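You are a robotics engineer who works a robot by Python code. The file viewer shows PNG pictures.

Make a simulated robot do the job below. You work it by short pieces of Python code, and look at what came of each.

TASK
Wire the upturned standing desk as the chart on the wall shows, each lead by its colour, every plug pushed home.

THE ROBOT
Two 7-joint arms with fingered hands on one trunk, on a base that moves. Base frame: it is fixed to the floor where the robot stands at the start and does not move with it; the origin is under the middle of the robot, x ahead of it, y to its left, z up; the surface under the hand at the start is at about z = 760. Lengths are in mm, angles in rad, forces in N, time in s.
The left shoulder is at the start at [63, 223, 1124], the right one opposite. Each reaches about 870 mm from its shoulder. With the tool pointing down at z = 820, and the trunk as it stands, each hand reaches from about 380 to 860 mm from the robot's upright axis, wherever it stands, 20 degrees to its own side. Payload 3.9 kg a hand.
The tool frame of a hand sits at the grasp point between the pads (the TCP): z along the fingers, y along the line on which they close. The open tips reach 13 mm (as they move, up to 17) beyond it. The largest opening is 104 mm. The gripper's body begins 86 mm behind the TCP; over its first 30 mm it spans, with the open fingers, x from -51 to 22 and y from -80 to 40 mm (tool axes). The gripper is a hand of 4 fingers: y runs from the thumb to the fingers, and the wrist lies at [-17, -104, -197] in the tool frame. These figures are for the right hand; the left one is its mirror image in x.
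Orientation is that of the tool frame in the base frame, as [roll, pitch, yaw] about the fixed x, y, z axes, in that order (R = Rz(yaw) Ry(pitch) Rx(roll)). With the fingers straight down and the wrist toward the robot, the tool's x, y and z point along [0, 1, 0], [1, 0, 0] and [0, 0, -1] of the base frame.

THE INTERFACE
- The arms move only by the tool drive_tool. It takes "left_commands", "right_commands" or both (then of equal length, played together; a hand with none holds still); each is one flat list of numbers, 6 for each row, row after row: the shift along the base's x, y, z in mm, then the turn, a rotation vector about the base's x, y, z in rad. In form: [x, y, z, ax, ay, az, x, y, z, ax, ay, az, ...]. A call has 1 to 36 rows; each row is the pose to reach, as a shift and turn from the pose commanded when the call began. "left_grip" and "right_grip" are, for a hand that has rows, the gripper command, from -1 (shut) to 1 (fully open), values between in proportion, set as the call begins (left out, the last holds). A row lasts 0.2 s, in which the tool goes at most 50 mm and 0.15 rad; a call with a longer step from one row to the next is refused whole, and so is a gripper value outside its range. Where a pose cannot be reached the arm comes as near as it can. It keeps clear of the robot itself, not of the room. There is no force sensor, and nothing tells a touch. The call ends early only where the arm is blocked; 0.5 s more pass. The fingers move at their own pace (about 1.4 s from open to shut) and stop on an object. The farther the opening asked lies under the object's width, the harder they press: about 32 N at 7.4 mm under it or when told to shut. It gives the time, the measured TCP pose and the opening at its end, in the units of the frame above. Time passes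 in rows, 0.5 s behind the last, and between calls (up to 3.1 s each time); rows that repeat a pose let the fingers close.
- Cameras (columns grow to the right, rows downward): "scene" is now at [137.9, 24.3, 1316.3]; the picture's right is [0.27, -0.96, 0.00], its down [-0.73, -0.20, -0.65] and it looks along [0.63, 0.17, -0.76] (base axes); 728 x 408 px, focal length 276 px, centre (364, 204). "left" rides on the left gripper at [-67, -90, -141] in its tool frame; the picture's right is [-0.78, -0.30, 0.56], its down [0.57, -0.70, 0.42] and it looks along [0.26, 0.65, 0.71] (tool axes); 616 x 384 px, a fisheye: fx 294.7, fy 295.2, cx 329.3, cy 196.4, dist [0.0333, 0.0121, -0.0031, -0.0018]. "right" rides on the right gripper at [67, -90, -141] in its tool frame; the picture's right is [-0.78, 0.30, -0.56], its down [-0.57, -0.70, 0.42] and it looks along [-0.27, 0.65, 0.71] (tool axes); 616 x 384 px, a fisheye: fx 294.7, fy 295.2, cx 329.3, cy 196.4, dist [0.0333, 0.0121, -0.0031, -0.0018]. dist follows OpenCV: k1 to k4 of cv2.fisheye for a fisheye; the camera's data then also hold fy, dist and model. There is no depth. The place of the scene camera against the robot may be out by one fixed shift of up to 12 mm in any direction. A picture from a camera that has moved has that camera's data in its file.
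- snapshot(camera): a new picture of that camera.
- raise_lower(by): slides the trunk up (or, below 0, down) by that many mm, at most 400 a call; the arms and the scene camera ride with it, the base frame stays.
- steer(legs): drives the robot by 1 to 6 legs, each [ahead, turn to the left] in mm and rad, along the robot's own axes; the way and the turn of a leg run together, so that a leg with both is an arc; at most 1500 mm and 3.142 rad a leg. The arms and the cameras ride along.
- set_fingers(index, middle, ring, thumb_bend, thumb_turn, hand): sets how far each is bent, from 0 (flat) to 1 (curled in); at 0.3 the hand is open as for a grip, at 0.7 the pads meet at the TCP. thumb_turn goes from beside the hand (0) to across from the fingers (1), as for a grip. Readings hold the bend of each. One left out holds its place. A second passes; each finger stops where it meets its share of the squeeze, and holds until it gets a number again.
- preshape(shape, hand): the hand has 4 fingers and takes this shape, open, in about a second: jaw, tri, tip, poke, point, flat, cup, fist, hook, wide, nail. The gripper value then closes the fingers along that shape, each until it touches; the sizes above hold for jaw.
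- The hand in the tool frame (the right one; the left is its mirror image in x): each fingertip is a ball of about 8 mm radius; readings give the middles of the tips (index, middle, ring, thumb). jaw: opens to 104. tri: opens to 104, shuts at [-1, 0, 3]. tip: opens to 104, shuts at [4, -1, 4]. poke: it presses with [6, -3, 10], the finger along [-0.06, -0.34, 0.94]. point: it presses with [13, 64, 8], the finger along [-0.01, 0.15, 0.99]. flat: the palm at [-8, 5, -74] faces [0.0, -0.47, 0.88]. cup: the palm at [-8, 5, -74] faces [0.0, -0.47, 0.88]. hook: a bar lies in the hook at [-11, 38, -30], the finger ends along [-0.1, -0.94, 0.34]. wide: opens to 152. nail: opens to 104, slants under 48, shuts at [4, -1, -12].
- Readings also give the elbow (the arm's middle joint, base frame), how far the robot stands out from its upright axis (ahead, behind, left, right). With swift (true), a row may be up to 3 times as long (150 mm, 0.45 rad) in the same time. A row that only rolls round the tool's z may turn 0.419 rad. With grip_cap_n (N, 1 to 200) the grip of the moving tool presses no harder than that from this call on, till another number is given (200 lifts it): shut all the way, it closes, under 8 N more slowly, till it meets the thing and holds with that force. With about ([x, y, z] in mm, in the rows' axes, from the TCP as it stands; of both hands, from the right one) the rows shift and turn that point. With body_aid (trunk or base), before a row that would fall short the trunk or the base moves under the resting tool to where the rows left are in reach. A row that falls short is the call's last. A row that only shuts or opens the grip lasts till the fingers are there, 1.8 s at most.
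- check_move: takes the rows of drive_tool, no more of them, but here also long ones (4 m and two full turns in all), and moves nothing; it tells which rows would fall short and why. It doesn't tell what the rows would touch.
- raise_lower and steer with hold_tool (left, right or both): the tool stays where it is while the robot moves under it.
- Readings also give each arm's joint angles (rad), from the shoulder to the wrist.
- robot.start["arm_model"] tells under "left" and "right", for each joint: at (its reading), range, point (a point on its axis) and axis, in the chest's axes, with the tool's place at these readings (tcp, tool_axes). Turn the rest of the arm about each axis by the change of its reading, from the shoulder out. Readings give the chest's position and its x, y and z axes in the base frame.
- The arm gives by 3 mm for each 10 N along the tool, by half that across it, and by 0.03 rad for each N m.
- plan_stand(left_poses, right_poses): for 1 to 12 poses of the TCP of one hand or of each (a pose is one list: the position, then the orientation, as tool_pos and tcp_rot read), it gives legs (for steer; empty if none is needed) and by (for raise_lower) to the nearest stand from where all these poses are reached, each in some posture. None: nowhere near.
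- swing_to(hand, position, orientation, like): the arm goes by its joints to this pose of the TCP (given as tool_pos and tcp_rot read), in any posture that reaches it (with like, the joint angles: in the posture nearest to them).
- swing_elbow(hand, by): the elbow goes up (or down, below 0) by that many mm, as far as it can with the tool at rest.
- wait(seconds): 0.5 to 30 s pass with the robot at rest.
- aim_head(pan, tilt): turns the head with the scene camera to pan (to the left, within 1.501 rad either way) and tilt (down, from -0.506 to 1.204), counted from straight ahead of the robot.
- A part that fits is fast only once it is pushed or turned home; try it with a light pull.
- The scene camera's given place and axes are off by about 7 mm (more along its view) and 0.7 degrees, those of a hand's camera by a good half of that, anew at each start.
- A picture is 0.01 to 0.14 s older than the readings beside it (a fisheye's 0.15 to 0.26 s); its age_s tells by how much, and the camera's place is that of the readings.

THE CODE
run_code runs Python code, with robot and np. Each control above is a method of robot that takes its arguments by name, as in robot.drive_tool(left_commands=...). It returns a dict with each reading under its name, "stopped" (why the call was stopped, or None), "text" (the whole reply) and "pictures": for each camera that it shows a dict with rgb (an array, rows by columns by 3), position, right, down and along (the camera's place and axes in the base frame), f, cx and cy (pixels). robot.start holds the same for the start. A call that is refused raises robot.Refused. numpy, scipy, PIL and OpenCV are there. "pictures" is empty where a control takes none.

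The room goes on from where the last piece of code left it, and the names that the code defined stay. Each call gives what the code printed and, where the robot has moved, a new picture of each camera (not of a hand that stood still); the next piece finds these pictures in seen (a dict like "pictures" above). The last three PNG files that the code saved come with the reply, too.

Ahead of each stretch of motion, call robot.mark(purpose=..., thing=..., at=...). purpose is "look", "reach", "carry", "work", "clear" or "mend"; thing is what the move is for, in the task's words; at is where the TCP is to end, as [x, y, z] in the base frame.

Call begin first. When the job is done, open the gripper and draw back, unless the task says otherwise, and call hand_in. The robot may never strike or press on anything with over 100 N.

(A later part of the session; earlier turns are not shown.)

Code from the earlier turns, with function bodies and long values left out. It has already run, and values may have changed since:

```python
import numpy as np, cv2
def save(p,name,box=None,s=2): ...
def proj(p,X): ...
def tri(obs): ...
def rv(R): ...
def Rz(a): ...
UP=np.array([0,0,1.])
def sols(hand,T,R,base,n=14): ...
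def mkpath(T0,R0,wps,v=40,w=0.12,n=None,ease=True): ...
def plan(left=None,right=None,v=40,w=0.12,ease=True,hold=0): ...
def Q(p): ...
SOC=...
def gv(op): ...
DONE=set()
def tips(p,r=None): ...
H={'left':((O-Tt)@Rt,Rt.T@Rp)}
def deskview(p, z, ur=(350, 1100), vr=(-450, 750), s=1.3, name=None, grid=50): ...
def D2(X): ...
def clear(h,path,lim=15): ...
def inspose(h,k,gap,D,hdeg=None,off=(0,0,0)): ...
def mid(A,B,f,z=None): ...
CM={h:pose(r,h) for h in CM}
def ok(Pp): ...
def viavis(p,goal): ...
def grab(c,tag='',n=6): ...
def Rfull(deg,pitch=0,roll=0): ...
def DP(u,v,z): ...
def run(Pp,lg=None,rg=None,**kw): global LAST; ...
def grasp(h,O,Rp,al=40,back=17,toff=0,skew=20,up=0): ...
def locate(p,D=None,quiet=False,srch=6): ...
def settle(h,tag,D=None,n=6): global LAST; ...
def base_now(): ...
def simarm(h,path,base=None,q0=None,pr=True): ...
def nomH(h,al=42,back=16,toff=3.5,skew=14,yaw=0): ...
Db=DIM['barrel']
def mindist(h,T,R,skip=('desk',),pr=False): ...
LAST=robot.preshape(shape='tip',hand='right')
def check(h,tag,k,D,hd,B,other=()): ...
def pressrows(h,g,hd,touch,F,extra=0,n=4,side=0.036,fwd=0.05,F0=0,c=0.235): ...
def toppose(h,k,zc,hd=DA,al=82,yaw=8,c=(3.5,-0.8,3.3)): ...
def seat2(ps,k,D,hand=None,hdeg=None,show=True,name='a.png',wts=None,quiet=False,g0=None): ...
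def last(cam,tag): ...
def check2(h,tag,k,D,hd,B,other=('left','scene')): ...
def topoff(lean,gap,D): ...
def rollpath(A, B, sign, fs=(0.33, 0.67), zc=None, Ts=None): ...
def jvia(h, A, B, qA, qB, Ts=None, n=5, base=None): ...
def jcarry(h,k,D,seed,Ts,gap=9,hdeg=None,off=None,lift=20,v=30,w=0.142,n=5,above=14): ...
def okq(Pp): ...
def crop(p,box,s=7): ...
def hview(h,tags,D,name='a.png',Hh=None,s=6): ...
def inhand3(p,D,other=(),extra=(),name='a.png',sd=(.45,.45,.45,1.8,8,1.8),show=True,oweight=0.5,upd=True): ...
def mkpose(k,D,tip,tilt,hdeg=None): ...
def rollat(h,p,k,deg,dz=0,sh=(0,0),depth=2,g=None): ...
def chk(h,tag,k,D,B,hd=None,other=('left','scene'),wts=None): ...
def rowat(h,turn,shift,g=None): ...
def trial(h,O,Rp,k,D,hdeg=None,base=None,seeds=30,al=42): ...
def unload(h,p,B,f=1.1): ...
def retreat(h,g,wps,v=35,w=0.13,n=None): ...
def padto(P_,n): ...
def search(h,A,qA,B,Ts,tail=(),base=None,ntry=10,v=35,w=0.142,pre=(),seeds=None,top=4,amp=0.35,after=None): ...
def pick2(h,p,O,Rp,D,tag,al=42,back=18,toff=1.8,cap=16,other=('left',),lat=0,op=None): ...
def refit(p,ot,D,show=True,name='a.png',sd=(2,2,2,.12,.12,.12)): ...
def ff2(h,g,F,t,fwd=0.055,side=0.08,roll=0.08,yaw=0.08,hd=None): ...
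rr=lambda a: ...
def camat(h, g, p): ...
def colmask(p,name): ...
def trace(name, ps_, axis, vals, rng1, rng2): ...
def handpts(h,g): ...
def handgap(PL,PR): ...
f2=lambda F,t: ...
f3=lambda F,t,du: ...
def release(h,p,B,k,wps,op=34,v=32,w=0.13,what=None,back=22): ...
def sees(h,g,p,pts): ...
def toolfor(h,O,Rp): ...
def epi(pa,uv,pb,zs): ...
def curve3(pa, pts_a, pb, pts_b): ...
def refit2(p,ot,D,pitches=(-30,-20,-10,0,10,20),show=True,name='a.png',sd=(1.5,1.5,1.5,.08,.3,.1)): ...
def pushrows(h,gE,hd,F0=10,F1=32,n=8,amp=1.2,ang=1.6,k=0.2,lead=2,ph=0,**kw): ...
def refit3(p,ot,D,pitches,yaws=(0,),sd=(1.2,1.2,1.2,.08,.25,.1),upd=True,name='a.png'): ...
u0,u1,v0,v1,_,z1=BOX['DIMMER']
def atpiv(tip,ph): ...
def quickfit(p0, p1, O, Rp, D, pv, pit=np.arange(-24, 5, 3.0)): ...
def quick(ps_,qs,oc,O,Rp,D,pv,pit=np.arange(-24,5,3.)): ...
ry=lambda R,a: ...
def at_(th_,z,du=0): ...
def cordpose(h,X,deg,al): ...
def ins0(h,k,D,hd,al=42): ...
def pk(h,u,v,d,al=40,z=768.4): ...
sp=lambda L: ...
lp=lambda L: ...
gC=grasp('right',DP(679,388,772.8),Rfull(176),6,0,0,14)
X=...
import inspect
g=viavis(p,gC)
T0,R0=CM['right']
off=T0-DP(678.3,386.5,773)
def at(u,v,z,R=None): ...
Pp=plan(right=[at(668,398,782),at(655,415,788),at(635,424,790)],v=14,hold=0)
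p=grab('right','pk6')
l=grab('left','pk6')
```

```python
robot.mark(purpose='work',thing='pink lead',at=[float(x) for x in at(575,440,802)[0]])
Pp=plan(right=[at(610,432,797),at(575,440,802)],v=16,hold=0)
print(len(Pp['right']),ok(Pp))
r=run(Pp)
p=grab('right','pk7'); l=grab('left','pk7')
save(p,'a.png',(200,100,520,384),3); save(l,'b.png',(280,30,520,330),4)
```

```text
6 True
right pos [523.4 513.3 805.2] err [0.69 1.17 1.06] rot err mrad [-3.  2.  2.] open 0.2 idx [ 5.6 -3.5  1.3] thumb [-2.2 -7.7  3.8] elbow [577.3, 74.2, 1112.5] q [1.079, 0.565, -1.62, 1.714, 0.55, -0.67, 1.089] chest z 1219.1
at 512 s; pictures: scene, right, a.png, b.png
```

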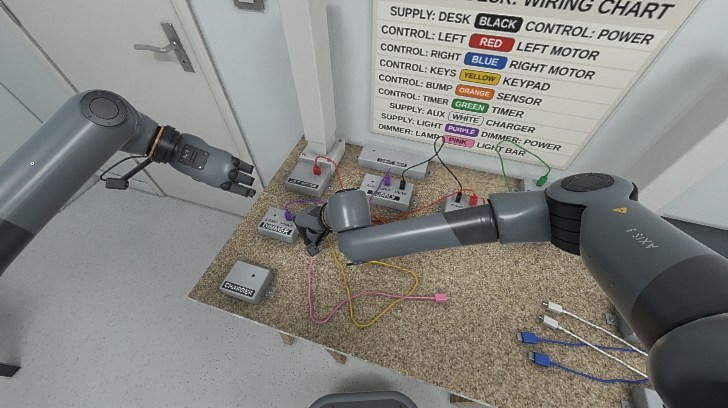

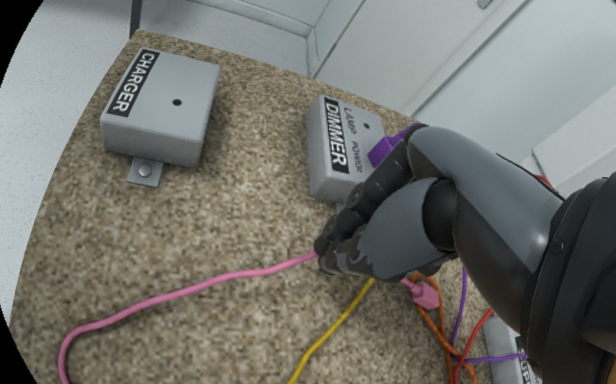

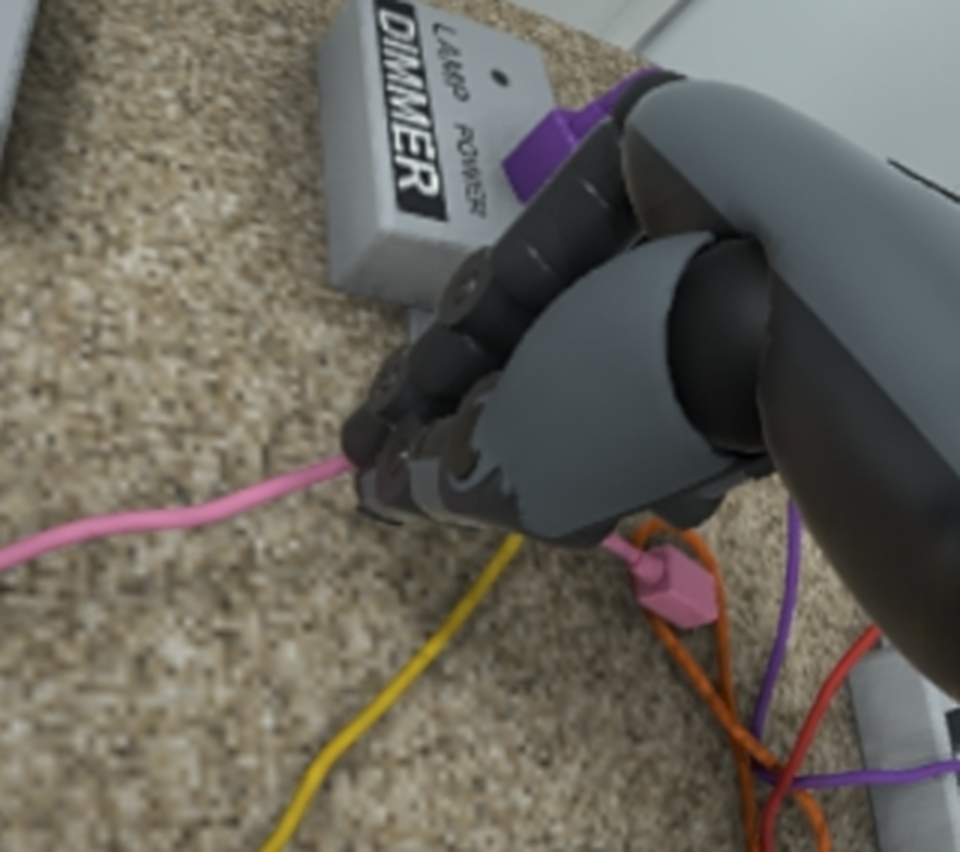

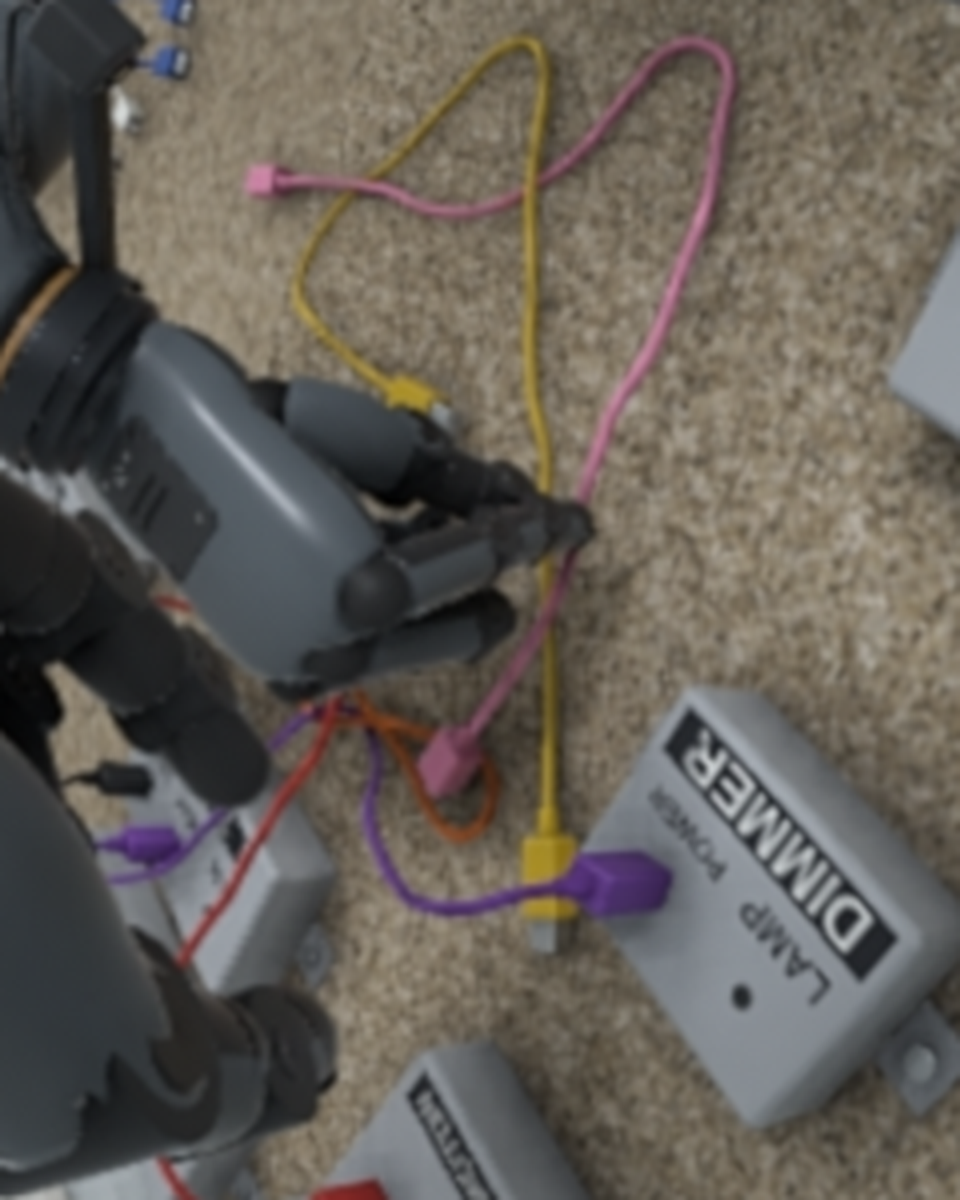

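```python
l=locate(last('left','pk7')); p=locate(last('right','pk7'))
deskview(l,765,(400,800),(80,620),2.2,'d.png')
print(tri([(Q(l),np.array([280+448/4,30+765/4])),(Q(p),np.array([200+678/3,100+588/3]))]))
X,_=tri([(Q(l),np.array([280+448/4,30+765/4])),(Q(p),np.array([200+678/3,100+588/3]))]); print(D2(X))
X,_=tri([(Q(l),np.array([280+475/4,30+722/4])),(Q(p),np.array([200+638/3,100+558/3]))]); print(D2(X),_)
```

```text
Traceback (most recent call last):
  File "code327", line 1, in <module>
    l=locate(last('left','pk7')); p=locate(last('right','pk7'))
             ~~~~^^^^^^^^^^^^^^
  File "code157", line 36, in last
    def last(cam,tag): return [x for x in FR if x['cam']==cam and x['tag']==tag and 'fn' in x][-1]
                              ~~~~~~~~~~~~~~~~~~~~~~~~~~~~~~~~~~~~~~~~~~~~~~~~~~~~~~~~~~~~~~~~^^^^
IndexError: list index out of range
at 512 s; pictures: none, as the robot has not moved
```

```python
l=locate(l); p=locate(p)
deskview(l,765,(400,800),(80,620),2.2,'d.png')
X,_=tri([(Q(l),np.array([280+448/4,30+765/4])),(Q(p),np.array([200+678/3,100+588/3]))]); print(D2(X),_)
X,_=tri([(Q(l),np.array([280+475/4,30+722/4])),(Q(p),np.array([200+638/3,100+558/3]))]); print(D2(X),_)
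```

```text
locate left 131 med px 0.13 2 dev [-0.4 -0.7 -0.5  0.8  0.8  0.2] sd [0.21 0.14 0.22]
locate right 55 med px 0.22 2 dev [-0.7 -1.9 -1.1 -0.9  1.6 -1. ] sd [0.18 0.19 0.13]
[695.   415.37 770.8 ] [array([-0.2,  0.1]), array([-0.3,  0. ])]
[669.18 422.72 779.26] [array([-1.3,  0.6]), array([-2.4, -0. ])]
at 512 s; pictures: d.png
```

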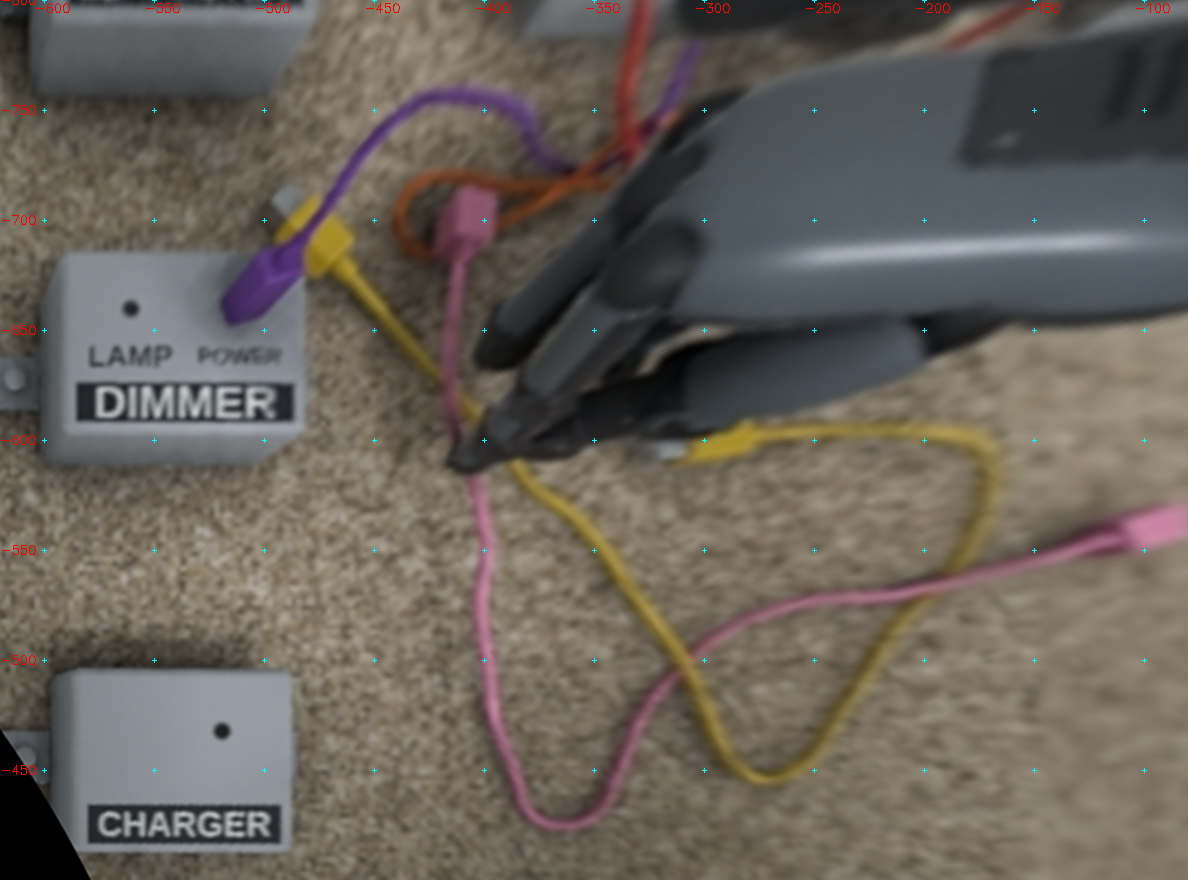

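```python
def aty(u,v,z,dy):
    Ry=Rz(np.radians(dy)); return DP(u,v,z)+Ry@off,Ry@R0
robot.mark(purpose='carry',thing='pink lead',at=[float(x) for x in aty(535,415,785,-18)[0]])
Pp=plan(right=[aty(560,425,815,-10),aty(538,412,806,-20)],v=14,hold=0)
print(len(Pp['right']),ok(Pp))
r=run(Pp)
p=locate(grab('right','pk8')); l=locate(grab('left','pk8'))
deskview(l,765,(380,800),(80,620),2.2,'d.png'); save(p,'a.png',(200,100,520,384),3)
```

```text
6 True
right pos [491.5 477.5 808.3] err [1.62 0.92 0.16] rot err mrad [4. 3. 3.] open 0.2 idx [ 5.6 -3.5  1.3] thumb [-2.2 -7.7  3.8] elbow [556.0, 41.8, 1072.1] q [0.897, 0.585, -1.564, 1.902, 0.227, -1.035, 1.485] chest z 1218.6
locate right 81 med px 0.18 2 dev [-1.  -0.8 -2.1  1.3  2.   1. ] sd [0.15 0.15 0.16]
locate left 159 med px 0.14 2 dev [-0.5 -0.8 -0.6  0.6  1.1  0.7] sd [0.19 0.14 0.21]
at 513 s; pictures: scene, right, d.png, a.png
```

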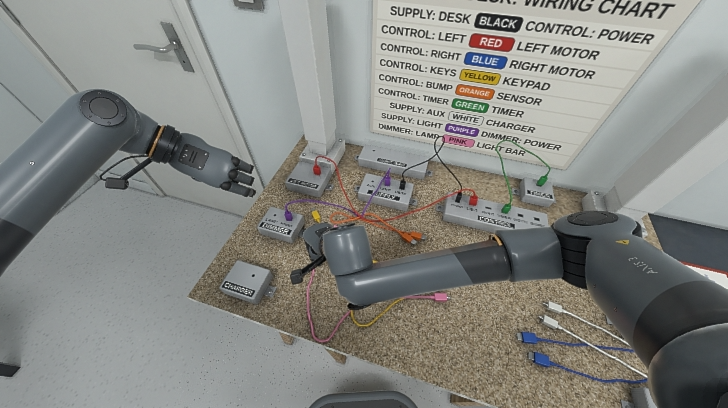

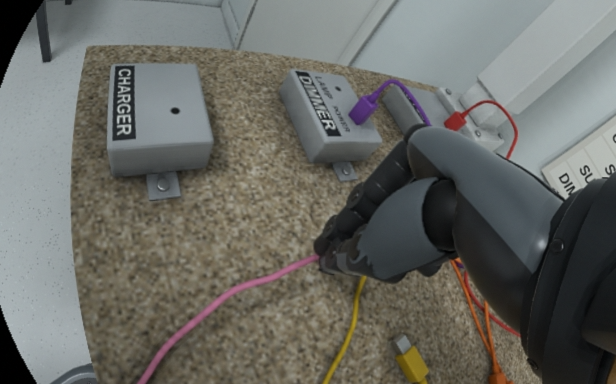

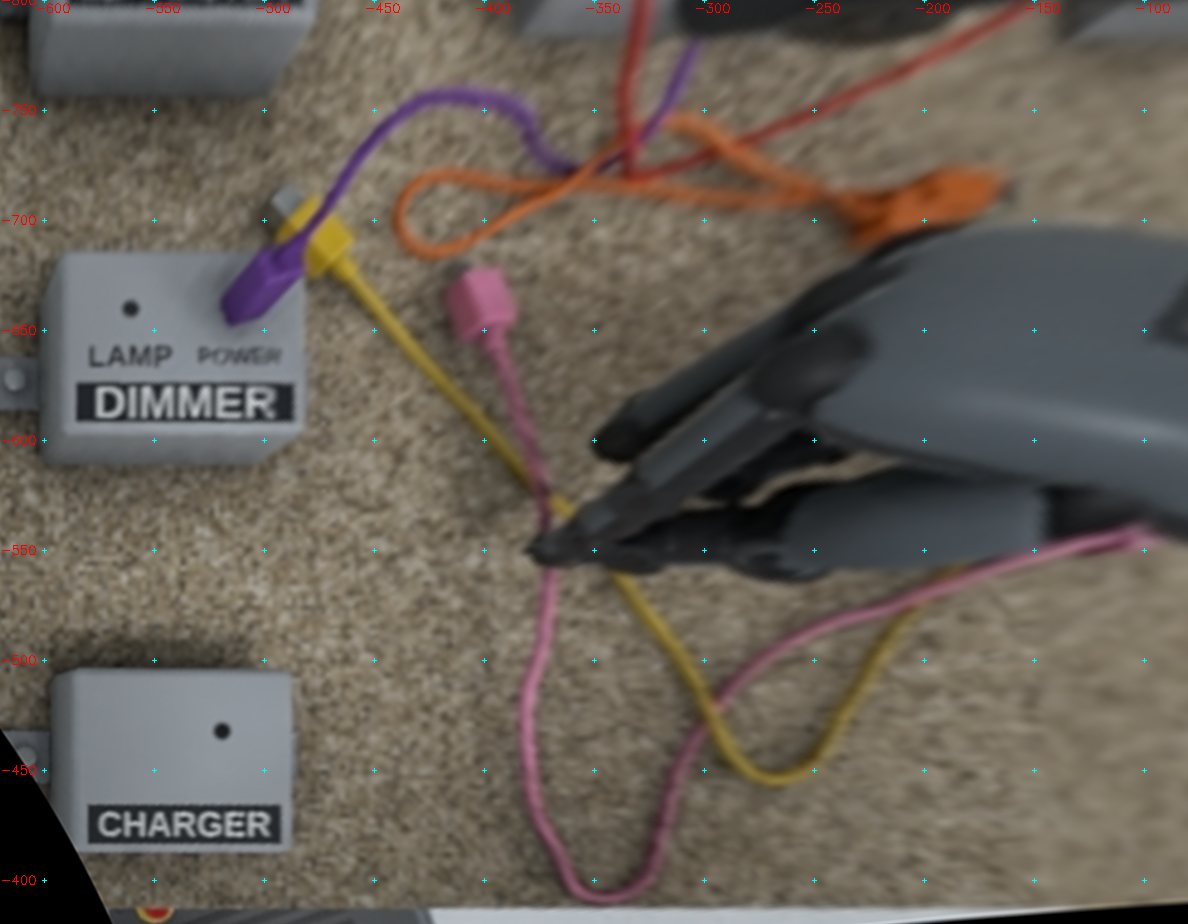

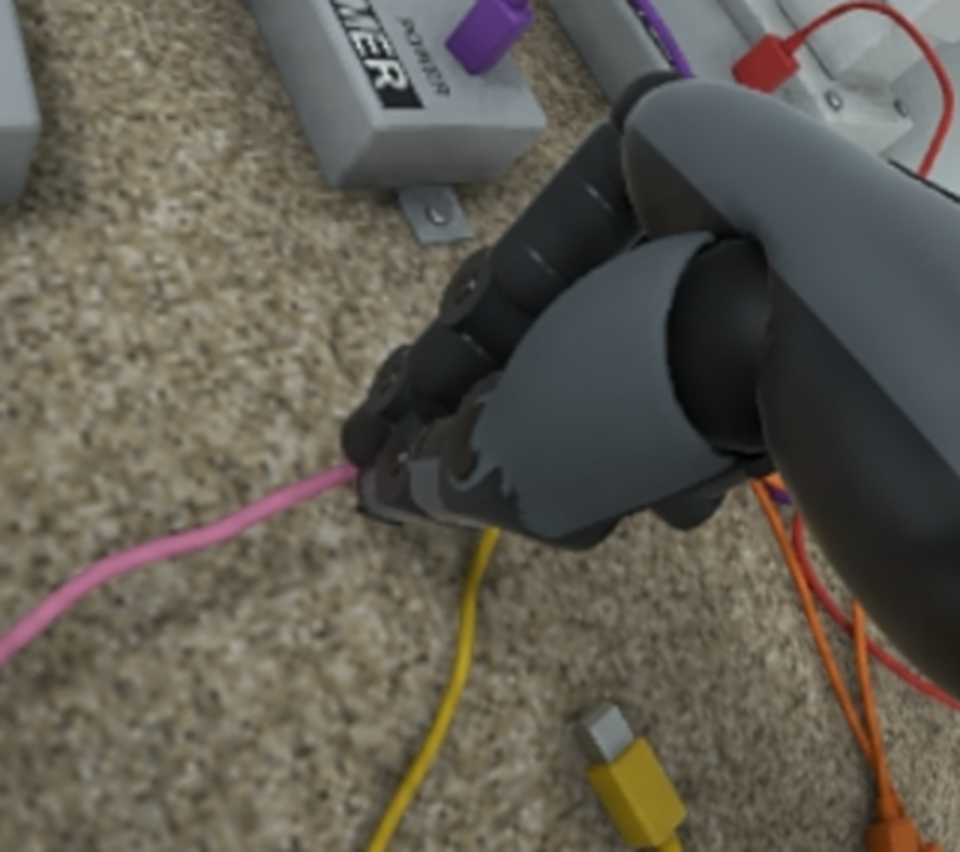

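```python
bs=base_now(); print(bs)
def marg(h,g,b=None):
    s=sols(h,*g,b or base_now()); 
    if not s: return None
    s.sort(key=lambda x:-x[2]); return round(float(s[0][2]),2),s[0][0].round(2),s[0][1].round(0)
for d in (20,10,0,-10,-20,-35): print(d,marg('left',pk('left',665,402,d)))
for hd in (-20,0,20,40,60,80): 
    g=ins0('left','DLAMP',Db,hd); print(hd,marg('left',g),mindist('left',*g))
print(LAST['left_joint angles'],DONE)
```

```text
(131.6, 187.7, np.float64(27.501974166279513), 1218.6)
20 (0.41, array([ 1.24,  0.31, -1.72,  1.32, -2.41,  1.6 ,  0.28]), array([ 349.,  553., 1131.]))
10 (0.22, array([ 0.26,  0.18, -0.7 ,  1.65,  2.64,  1.61, -0.68]), array([168., 489., 947.]))
0 (0.32, array([-0.02, -0.08, -0.65,  1.48, -0.85, -1.25,  2.39]), array([124., 389., 931.]))
-10 (0.4, array([ 1.57,  0.37, -2.17,  1.59, -2.43,  1.15,  0.34]), array([ 369.,  555., 1221.]))
-20 (0.68, array([ 0.12,  0.35, -0.87,  1.67, -0.45, -1.14,  2.33]), array([104., 512., 944.]))
-35 (0.78, array([ 0.19,  0.55, -0.93,  1.73, -0.25, -0.94,  2.2 ]), array([ 98., 566., 968.]))
-20 (0.76, array([ 0.76,  0.95, -1.29,  0.92, -0.34,  1.25,  0.12]), array([ 170.,  678., 1103.])) (13.8, 'idxDIP', 'plug DPOW')
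0 (1.16, array([ 0.43,  1.01, -0.88,  1.26, -0.54,  0.85,  0.35]), array([  96.,  672., 1074.])) (3.0, 'idxDIP', 'plug DPOW')
20 (0.94, array([ 0.3 ,  1.1 , -0.9 ,  1.57, -0.32,  0.33,  0.3 ]), array([  58.,  673., 1081.])) (-5.3, 'idxDIP', 'plug DPOW')
40 (0.91, array([ 0.06,  0.83, -0.44,  1.61, -1.68,  0.24,  1.51]), array([  35.,  619., 1017.])) (-5.6, 'idxDIP', 'plug DPOW')
60 (0.73, array([ 0.31,  1.  , -1.02,  1.78, -0.59, -0.61,  0.82]), array([  70.,  660., 1057.])) (1.3, 'idxDIP', 'plug DPOW')
80 (0.76, array([ 0.38,  0.82, -1.06,  1.75, -0.5 , -1.06,  0.82]), array([ 108.,  638., 1027.])) (12.1, 'idxDIP', 'plug DPOW')
[0.375, 1.084, -0.236, 1.892, 1.84, -1.323, -1.705] {'LEFT', 'LMOT', 'CTIMER', 'DPOW', 'DESK', 'LIGHT', 'TIMER', 'POWER'}
at 513 s; pictures: none, as the robot has not moved
```

```python
robot.mark(purpose='carry',thing='pink lead',at=[float(x) for x in aty(541,466,782,-22)[0]])
Pp=plan(right=[aty(534,440,798,-22),aty(541,466,784,-22)],v=14,hold=0)
print(len(Pp['right']),ok(Pp)); clear('right',Pp['right'])
r=run(Pp)
p=locate(grab('right','pk9')); l=locate(grab('left','pk9'))
deskview(l,765,(380,800),(80,620),2.2,'d.png'); save(p,'a.png',(200,100,520,384),3)
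```

```text
6 True
clear right []
right pos [486.7 530.6 785.7] err [ 0.76  0.39 -0.44] rot err mrad [2. 2. 3.] open 0.2 idx [ 5.6 -3.5  1.3] thumb [-2.2 -7.7  3.8] elbow [535.5, 94.6, 1053.7] q [0.908, 0.38, -1.552, 1.662, 0.248, -1.023, 1.489] chest z 1218.6
locate right 63 med px 0.17 2 dev [-0.6 -1.8 -1.4  0.3  0.7  1.3] sd [0.14 0.15 0.14]
locate left 112 med px 0.13 2 dev [-0.6 -0.9 -0.4  0.9  0.6  0.6] sd [0.21 0.15 0.22]
at 515 s; pictures: scene, right, d.png, a.png
```

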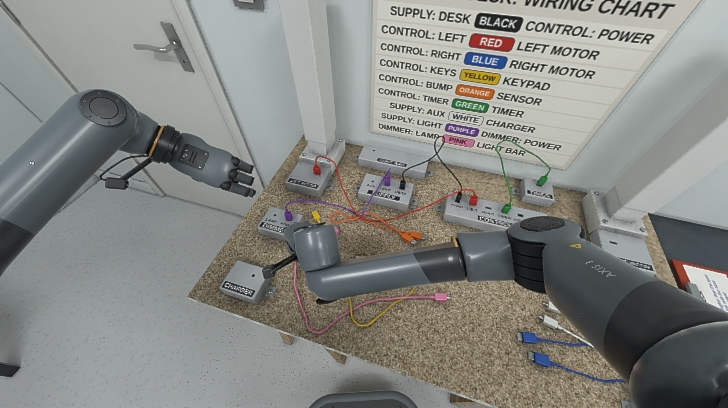

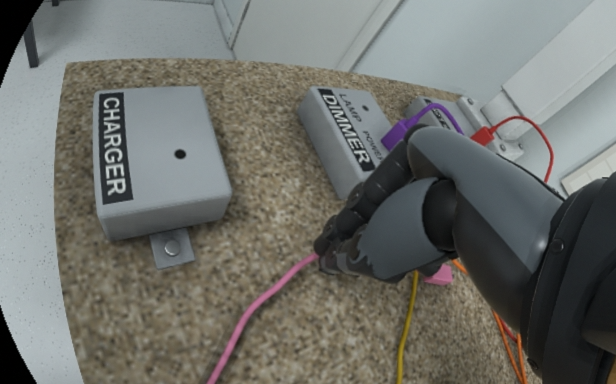

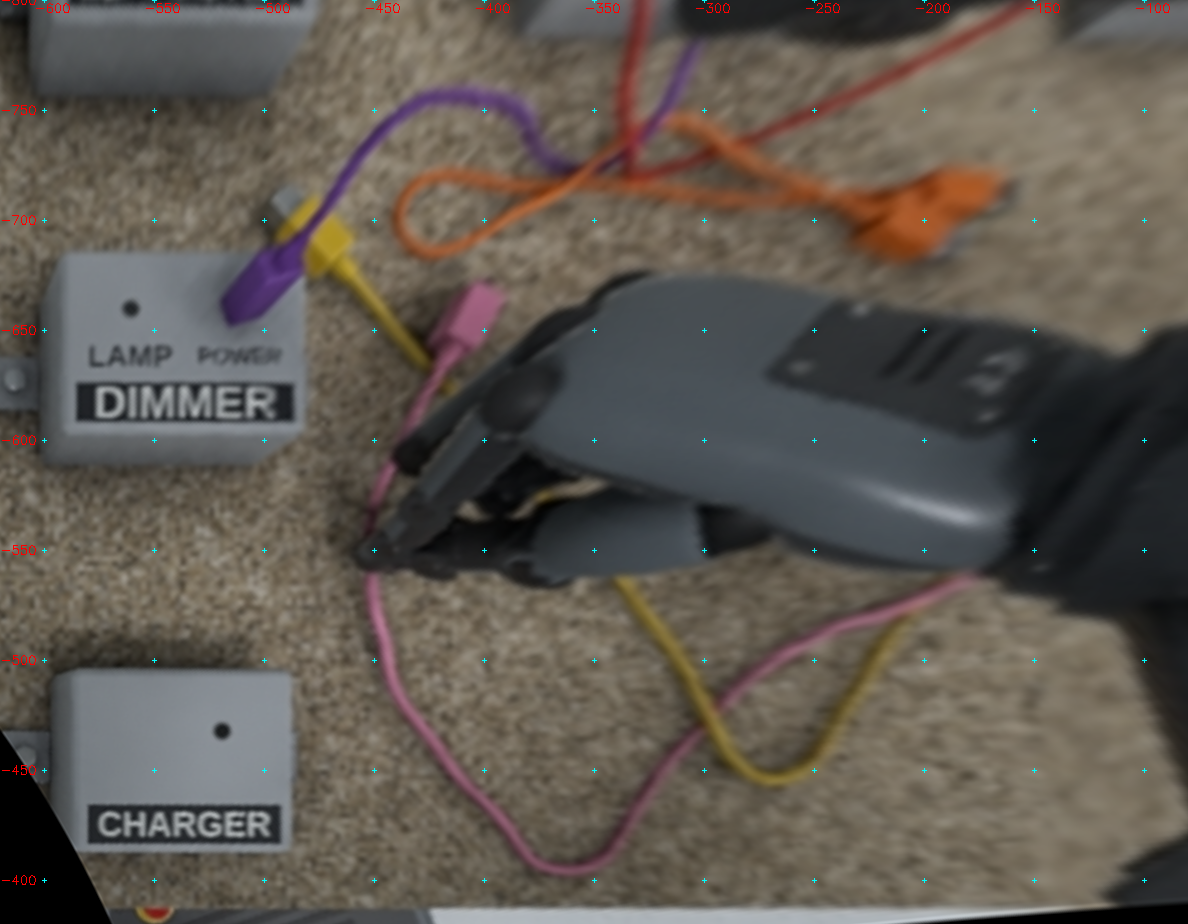

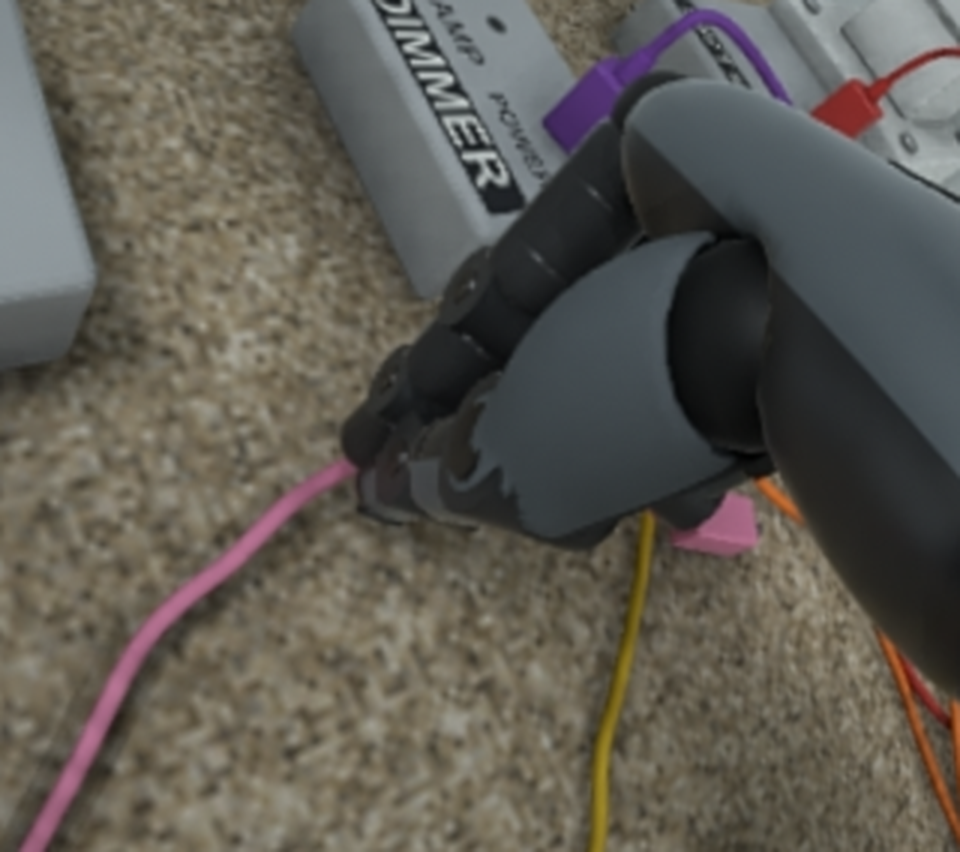

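```python
def simq(h,path,q0=None): return simarm(h,path,q0=q0)
gP=pk('left',668,398,-28); hov=(gP[0]+UP*15,gP[1])
qL=np.array(LAST['left_joint angles'])
Hs=H.get('left')
c=search('left',CM['left'],qL,(gP[0]+UP*45,gP[1]),[DP(600,470,930)],tail=[hov],ntry=3)
qP=c[0][6]; 
H['left']=nomH('left',40,18,2.6)
for hd in (-35,-20,85):
    tg=inspose('left','DLAMP',25,Db,hd); print('hd',hd,mindist('left',*inspose('left','DLAMP',0,Db,hd)))
    A=(gP[0]+UP*30,gP[1])
    print([round(rollpath(A,tg,s)[1]) for s in (1,-1)])
    c2=search('left',A,np.array(qP,float),tg,[DP(590,470,900),DP(610,560,890)],ntry=4,top=5)
```

```text
score 0.36 (27, np.float64(0.49), 113, 49.7, 2, array([ 0.19,  0.49, -0.93,  1.75, -0.31, -1.08,  2.28]))
  score 0.34 (27, np.float64(0.38), 113, 53.1, 2, array([ 0.11,  0.39, -0.83,  1.74, -0.36, -1.06,  2.16]))
  score 0.28 (30, np.float64(0.43), 113, 48.9, 2, array([ 0.39,  0.66, -1.16,  1.78, -0.21, -1.12,  2.52]))
  score -0.19 (25, np.float64(0.15), 113, 34.0, 1, array([-0.19, -0.25, -0.39,  1.68, -0.6 , -0.84,  1.5 ]))
hd -35 (21.1, 'idxDIP', 'plug DPOW')
[185, -175]
  score 0.33 (26, np.float64(0.4), 126, 33.0, 4, array([ 1.09,  0.84, -1.92,  0.69,  0.07,  1.55, -0.13]))
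  score 0.27 (26, np.float64(0.38), 126, 38.8, 2, array([ 0.94,  0.81, -1.5 ,  0.61, -0.28,  1.6 , -0.02]))
  score 0.19 (26, np.float64(0.35), 117, 30.6, 4, array([ 0.86,  0.76, -1.19,  0.55, -0.54,  1.65,  0.04]))
  score 0.15 (25, np.float64(0.33), 115, 31.2, 3, array([ 0.83,  0.73, -1.05,  0.52, -0.67,  1.68,  0.06]))
  score 0.12 (28, np.float64(0.34), 106, 37.2, 3, array([ 0.84,  0.75, -1.13,  0.54, -0.6 ,  1.66,  0.05]))
hd -20 (13.3, 'idxDIP', 'plug DPOW')
[174, -186]
  score 0.42 (24, np.float64(0.49), 118, 32.8, 2, array([ 0.58,  0.87, -0.8 ,  0.93, -0.72,  1.35,  0.27]))
  score 0.42 (24, np.float64(0.58), 101, 25.7, 2, array([ 0.56,  0.83, -0.72,  0.91, -0.8 ,  1.38,  0.3 ]))
  score 0.42 (24, np.float64(0.54), 107, 35.1, 3, array([ 0.5 ,  0.72, -0.46,  0.88, -1.05,  1.47,  0.35]))
  score 0.42 (24, np.float64(0.5), 118, 31.2, 3, array([ 0.6 ,  0.88, -0.84,  0.93, -0.69,  1.34,  0.26]))
  score 0.42 (24, np.float64(0.52), 106, 35.3, 4, array([ 0.5 ,  0.71, -0.43,  0.88, -1.08,  1.48,  0.35]))
hd 85 (15.3, 'idxDIP', 'plug DPOW')
[88, -272]
  score 0.58 (16, np.float64(0.42), 121, 50.1, 0, array([ 0.62,  0.92, -1.31,  1.82, -0.37, -1.27,  0.96]))
  score 0.58 (16, np.float64(0.51), 121, 50.4, 4, array([ 0.61,  0.91, -1.3 ,  1.82, -0.37, -1.27,  0.96]))
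  score 0.56 (15, np.float64(0.36), 121, 47.6, 3, array([ 0.64,  0.92, -1.34,  1.82, -0.35, -1.28,  0.99]))
  score 0.56 (15, np.float64(0.36), 121, 47.5, 4, array([ 0.64,  0.92, -1.34,  1.82, -0.35, -1.28,  0.99]))
  score 0.56 (16, np.float64(0.38), 121, 45.1, 4, array([ 0.62,  0.92, -1.31,  1.82, -0.37, -1.27,  0.97]))
at 515 s; pictures: none, as the robot has not moved
```

```python
tg=inspose('left','DLAMP',25,Db,-22); A=(gP[0]+UP*30,gP[1])
c2=search('left',A,np.array(qP,float),tg,[DP(600,460,900),DP(610,560,890)],ntry=4,top=0)
seen_=set()
for c_ in c2:
    if c_[5] in seen_: continue
    seen_.add(c_[5]); m=c_[7][len(c_[7])//2]; print(round(c_[0],2),c_[1:7],'mid y (thumb->fingers)',D2(m[1][:,1]).round(2),'z',D2(m[1][:,2]).round(2))
gW=pk('right',595,255,100,z=850)
cr=search('right',(CM['right'][0]+UP*30,CM['right'][1]),np.array(LAST['right_joint angles']),gW,[DP(555,380,860)],ntry=3)
print(handgap(c2[0][7],[gW]*len(c2[0][7])),handgap([gP],[gW]))
```

```text
0.42 (24, np.float64(0.49), 120, 35.3, 2, array([ 0.61,  0.85, -0.81,  0.88, -0.74,  1.4 ,  0.25])) mid y (thumb->fingers) [ 0.76 -0.42  0.49] z [ 0.45 -0.21 -0.87]
0.42 (24, np.float64(0.52), 116, 36.3, 3, array([ 0.57,  0.78, -0.64,  0.85, -0.89,  1.45,  0.29])) mid y (thumb->fingers) [ 0.74 -0.4   0.54] z [ 0.5  -0.2  -0.84]
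0.42 (24, np.float64(0.52), 115, 36.3, 4, array([ 0.56,  0.78, -0.63,  0.85, -0.9 ,  1.46,  0.29])) mid y (thumb->fingers) [ 0.74 -0.4   0.54] z [ 0.51 -0.2  -0.84]
0.37 (24, np.float64(0.45), 81, 37.6, 0, array([ 0.52,  0.66, -0.36,  0.82, -1.17,  1.55,  0.34])) mid y (thumb->fingers) [ 0.59 -0.28  0.76] z [ 0.59 -0.48 -0.64]
-10.3 (25, np.float64(0.1), 125, 37.2, 1, array([ 1.47,  0.18,  2.47,  0.84, -1.08, -1.89,  2.9 ])) mid y (thumb->fingers) [-0.74  0.06 -0.67] z [ 0.6  -0.38 -0.7 ]
  score 0.22 (10, np.float64(0.21), 180, 99, 0, array([ 0.25,  1.14, -1.18,  2.3 , -0.22, -0.96,  2.43]))
  score 0.14 (13, np.float64(0.19), 180, 68.5, 0, array([ 0.25,  1.14, -1.19,  2.3 , -0.22, -0.96,  2.44]))
  score 0.13 (14, np.float64(0.2), 180, 85.1, 0, array([ 0.36,  1.19, -1.29,  2.3 , -0.23, -0.96,  2.53]))
  score -10.60 (40, np.float64(0.1), 181, 46.5, 1, array([ 2.  ,  0.44, -2.47,  2.29, -2.76,  1.06,  0.67]))
100 91
at 515 s; pictures: none, as the robot has not moved
```

```python
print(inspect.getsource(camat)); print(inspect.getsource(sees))
for (u,v,z,d,al) in [(600,270,850,135,25),(620,280,840,125,35),(610,300,830,130,35),(620,270,830,120,40)]:
    g=grasp('right',DP(u,v,z),Rfull(d),al,0,0,14); cq=camat('right',*g)
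    print((u,v,z,d,al),'cam',D2(cq['position']).round(0),proj(cq,SOC['DLAMP']+UP*15).round(0),proj(cq,DP(655,405,768)).round(0),marg('right',g),handgap(c2[0][7],[g]*len(c2[0][7])),handgap([gP],[g]))
```

```text
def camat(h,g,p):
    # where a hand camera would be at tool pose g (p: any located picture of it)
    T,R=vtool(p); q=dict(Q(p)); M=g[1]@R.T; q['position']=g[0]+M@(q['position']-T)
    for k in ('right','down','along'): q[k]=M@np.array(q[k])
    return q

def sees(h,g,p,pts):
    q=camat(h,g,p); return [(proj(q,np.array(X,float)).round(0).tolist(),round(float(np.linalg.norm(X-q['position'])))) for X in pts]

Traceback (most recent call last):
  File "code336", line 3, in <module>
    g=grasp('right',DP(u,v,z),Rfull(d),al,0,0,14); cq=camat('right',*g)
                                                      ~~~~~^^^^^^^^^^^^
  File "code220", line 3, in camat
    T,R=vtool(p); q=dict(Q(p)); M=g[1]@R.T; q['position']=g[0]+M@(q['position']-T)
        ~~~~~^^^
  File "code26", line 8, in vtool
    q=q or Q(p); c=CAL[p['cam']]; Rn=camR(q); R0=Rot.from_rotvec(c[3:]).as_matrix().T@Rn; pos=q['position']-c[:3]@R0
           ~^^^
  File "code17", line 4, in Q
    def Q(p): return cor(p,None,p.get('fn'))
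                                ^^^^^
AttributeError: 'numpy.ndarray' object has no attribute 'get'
at 515 s; pictures: none, as the robot has not moved
```

```python
pR=last('right','pk9'); pL=last('left','pk9')
for (u,v,z,d,al) in [(600,270,850,135,25),(620,280,840,125,35),(610,300,830,130,35),(620,270,830,120,40)]:
    g=grasp('right',DP(u,v,z),Rfull(d),al,0,0,14); cq=camat('right',g,pR)
    print((u,v,z,d,al),'cam',D2(cq['position']).round(0),sees('right',g,pR,[SOC['DLAMP']+UP*15,DP(655,405,768)]),marg('right',g),handgap(c2[0][7],[g]*len(c2[0][7])),handgap([gP],[g]))
```

```text
(600, 270, 850, 135, 25) cam [ 524.  233. 1019.] [([169.0, 74.0], 414), ([259.0, 165.0], 331)] (0.34, array([-0.17,  0.1 , -0.43,  2.18,  0.17, -1.31,  0.5 ]), array([281.,  -3., 929.])) 76 76
(620, 280, 840, 125, 35) cam [ 553.  231. 1009.] [([135.0, 123.0], 404), ([244.0, 194.0], 315)] (0.4, array([ 0.85,  1.19, -1.62,  2.12,  0.02, -0.58,  2.3 ]), array([ 555., -109., 1156.])) 84 83
(610, 300, 830, 130, 35) cam [547. 245. 999.] [([162.0, 106.0], 388), ([271.0, 185.0], 301)] (0.45, array([ 0.89,  1.12, -1.65,  2.06,  0.04, -0.53,  2.25]), array([ 562.,  -91., 1149.])) 67 69
(620, 270, 830, 120, 40) cam [554. 213. 998.] [([122.0, 142.0], 413), ([233.0, 196.0], 316)] (0.44, array([ 0.8 ,  1.21, -1.64,  2.07, -0.19, -0.52,  2.56]), array([ 547., -119., 1151.])) 98 94
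at 515 s; pictures: none, as the robot has not moved
```

```python
gW=grasp('right',DP(612,295,832),Rfull(130),35,0,0,14)
A=CM['right']; PR=[A]+mkpath(*A,[(A[0]+UP*30,A[1]),mid(A,gW,.5,850),gW],32,.12)
gP=pk('left',668,398,-28); hov=(gP[0]+UP*22,gP[1])
c=search('left',CM['left'],np.array(LAST['left_joint angles']),(gP[0]+UP*55,gP[1]),[DP(610,500,950)],tail=[hov],ntry=4,seeds=[qP])
PL=c[0][7]; PR=PR+[PR[-1]]*(len(PL)-len(PR))
print(len(PL),handgap(PL,PR)); clear('left',PL); clear('right',PR); simarm('right',PR); simarm('left',PL); print(okq({'left':PL,'right':PR}))
print([D2(x[0]).round(0) for x in PL[::3]])
```

```text
score 0.38 (26, np.float64(0.47), 118, 45.0, 1, array([ 0.18,  0.48, -0.91,  1.77, -0.3 , -1.1 ,  2.25]))
  score 0.37 (25, np.float64(0.4), 120, 40.7, 2, array([-0.07,  0.07, -0.58,  1.72, -0.49, -0.98,  1.8 ]))
  score 0.36 (27, np.float64(0.51), 118, 47.5, 2, array([ 0.17,  0.47, -0.89,  1.77, -0.31, -1.09,  2.23]))
  score 0.19 (29, np.float64(0.27), 120, 62.0, 2, array([ 0.01,  0.24, -0.7 ,  1.74, -0.42, -1.03,  1.98]))
26 59
clear left []
clear right []
right fail [] margin 0.41 worst (152, 'fore', 'desk', 0) end q [ 0.51  1.06 -1.23  2.1   0.26 -0.65  1.79] elbow [ 517. -119. 1086.]
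left fail [] margin 0.48 worst (107, 'fore', 'CHG', 25) end q [ 0.16  0.46 -0.88  1.77 -0.32 -1.09  2.22] elbow [102. 541. 955.]
True
[array([590., 568., 971.]), array([597., 545., 964.]), array([603., 523., 956.]), array([610., 502., 943.]), array([618., 482., 924.]), array([626., 463., 899.]), array([635., 444., 871.]), array([643., 424., 845.]), array([649., 411., 804.])]
at 515 s; pictures: scene
```

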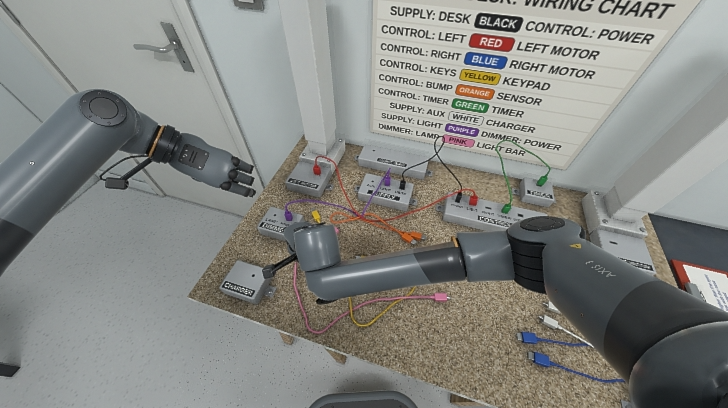

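```python
robot.mark(purpose='reach',thing='pink plug (for DIMMER LAMP)',at=[float(x) for x in gP[0]])
PR2=[A]+PR[:-1]
r=run({'left':PL,'right':PR2},rg=gv(24),lg=gv(30))
p=settle('left','pf1',Db); o=locate(grab('right','pf1',8))
save(p,'a.png',(140,120,420,384),4); save(o,'b.png',(100,60,400,300),4)
```

```text
left pos [591.6 489.9 794.3] err [ 0.52 -0.98  0.72] rot err mrad [ 7.  9. -0.] open 31.6 idx [-9.3 23.4  3.7] thumb [  0.5 -25.4   2.7] elbow [103.1, 535.8, 951.1] q [0.148, 0.438, -0.869, 1.768, -0.326, -1.098, 2.194] chest z 1219.6
right pos [572.5 366.9 831.4] err [-0.24  0.38 -1.25] rot err mrad [ 5. -2.  4.] open 26.8 idx [ 8.6 18.8  3.6] thumb [  0.5 -22.4   3.1] elbow [523.4, -117.1, 1091.2] q [0.517, 1.061, -1.246, 2.096, 0.241, -0.628, 1.805] chest z 1219.6
locate left 68 med px 0.18 {'AUX': [0.2, 0.1], 'LBAR': [-0.1, -0.2], 'DLAMP': [-0.1, 0.0]} dev [-0.6 -0.   0.4 -0.7 -0.2 -1.8] sd [0.11 0.16 0.12]
vis-cmd (u,v,z) [-0.66 -1.25  1.71] rot mrad [ 5.1  6.4 -1. ]
locate right 130 med px 0.19 2 dev [-0.3 -0.9  0.3 -0.4  1.6  0.7] sd [0.11 0.13 0.11]
at 521 s; pictures: scene, right, left, a.png, b.png
```

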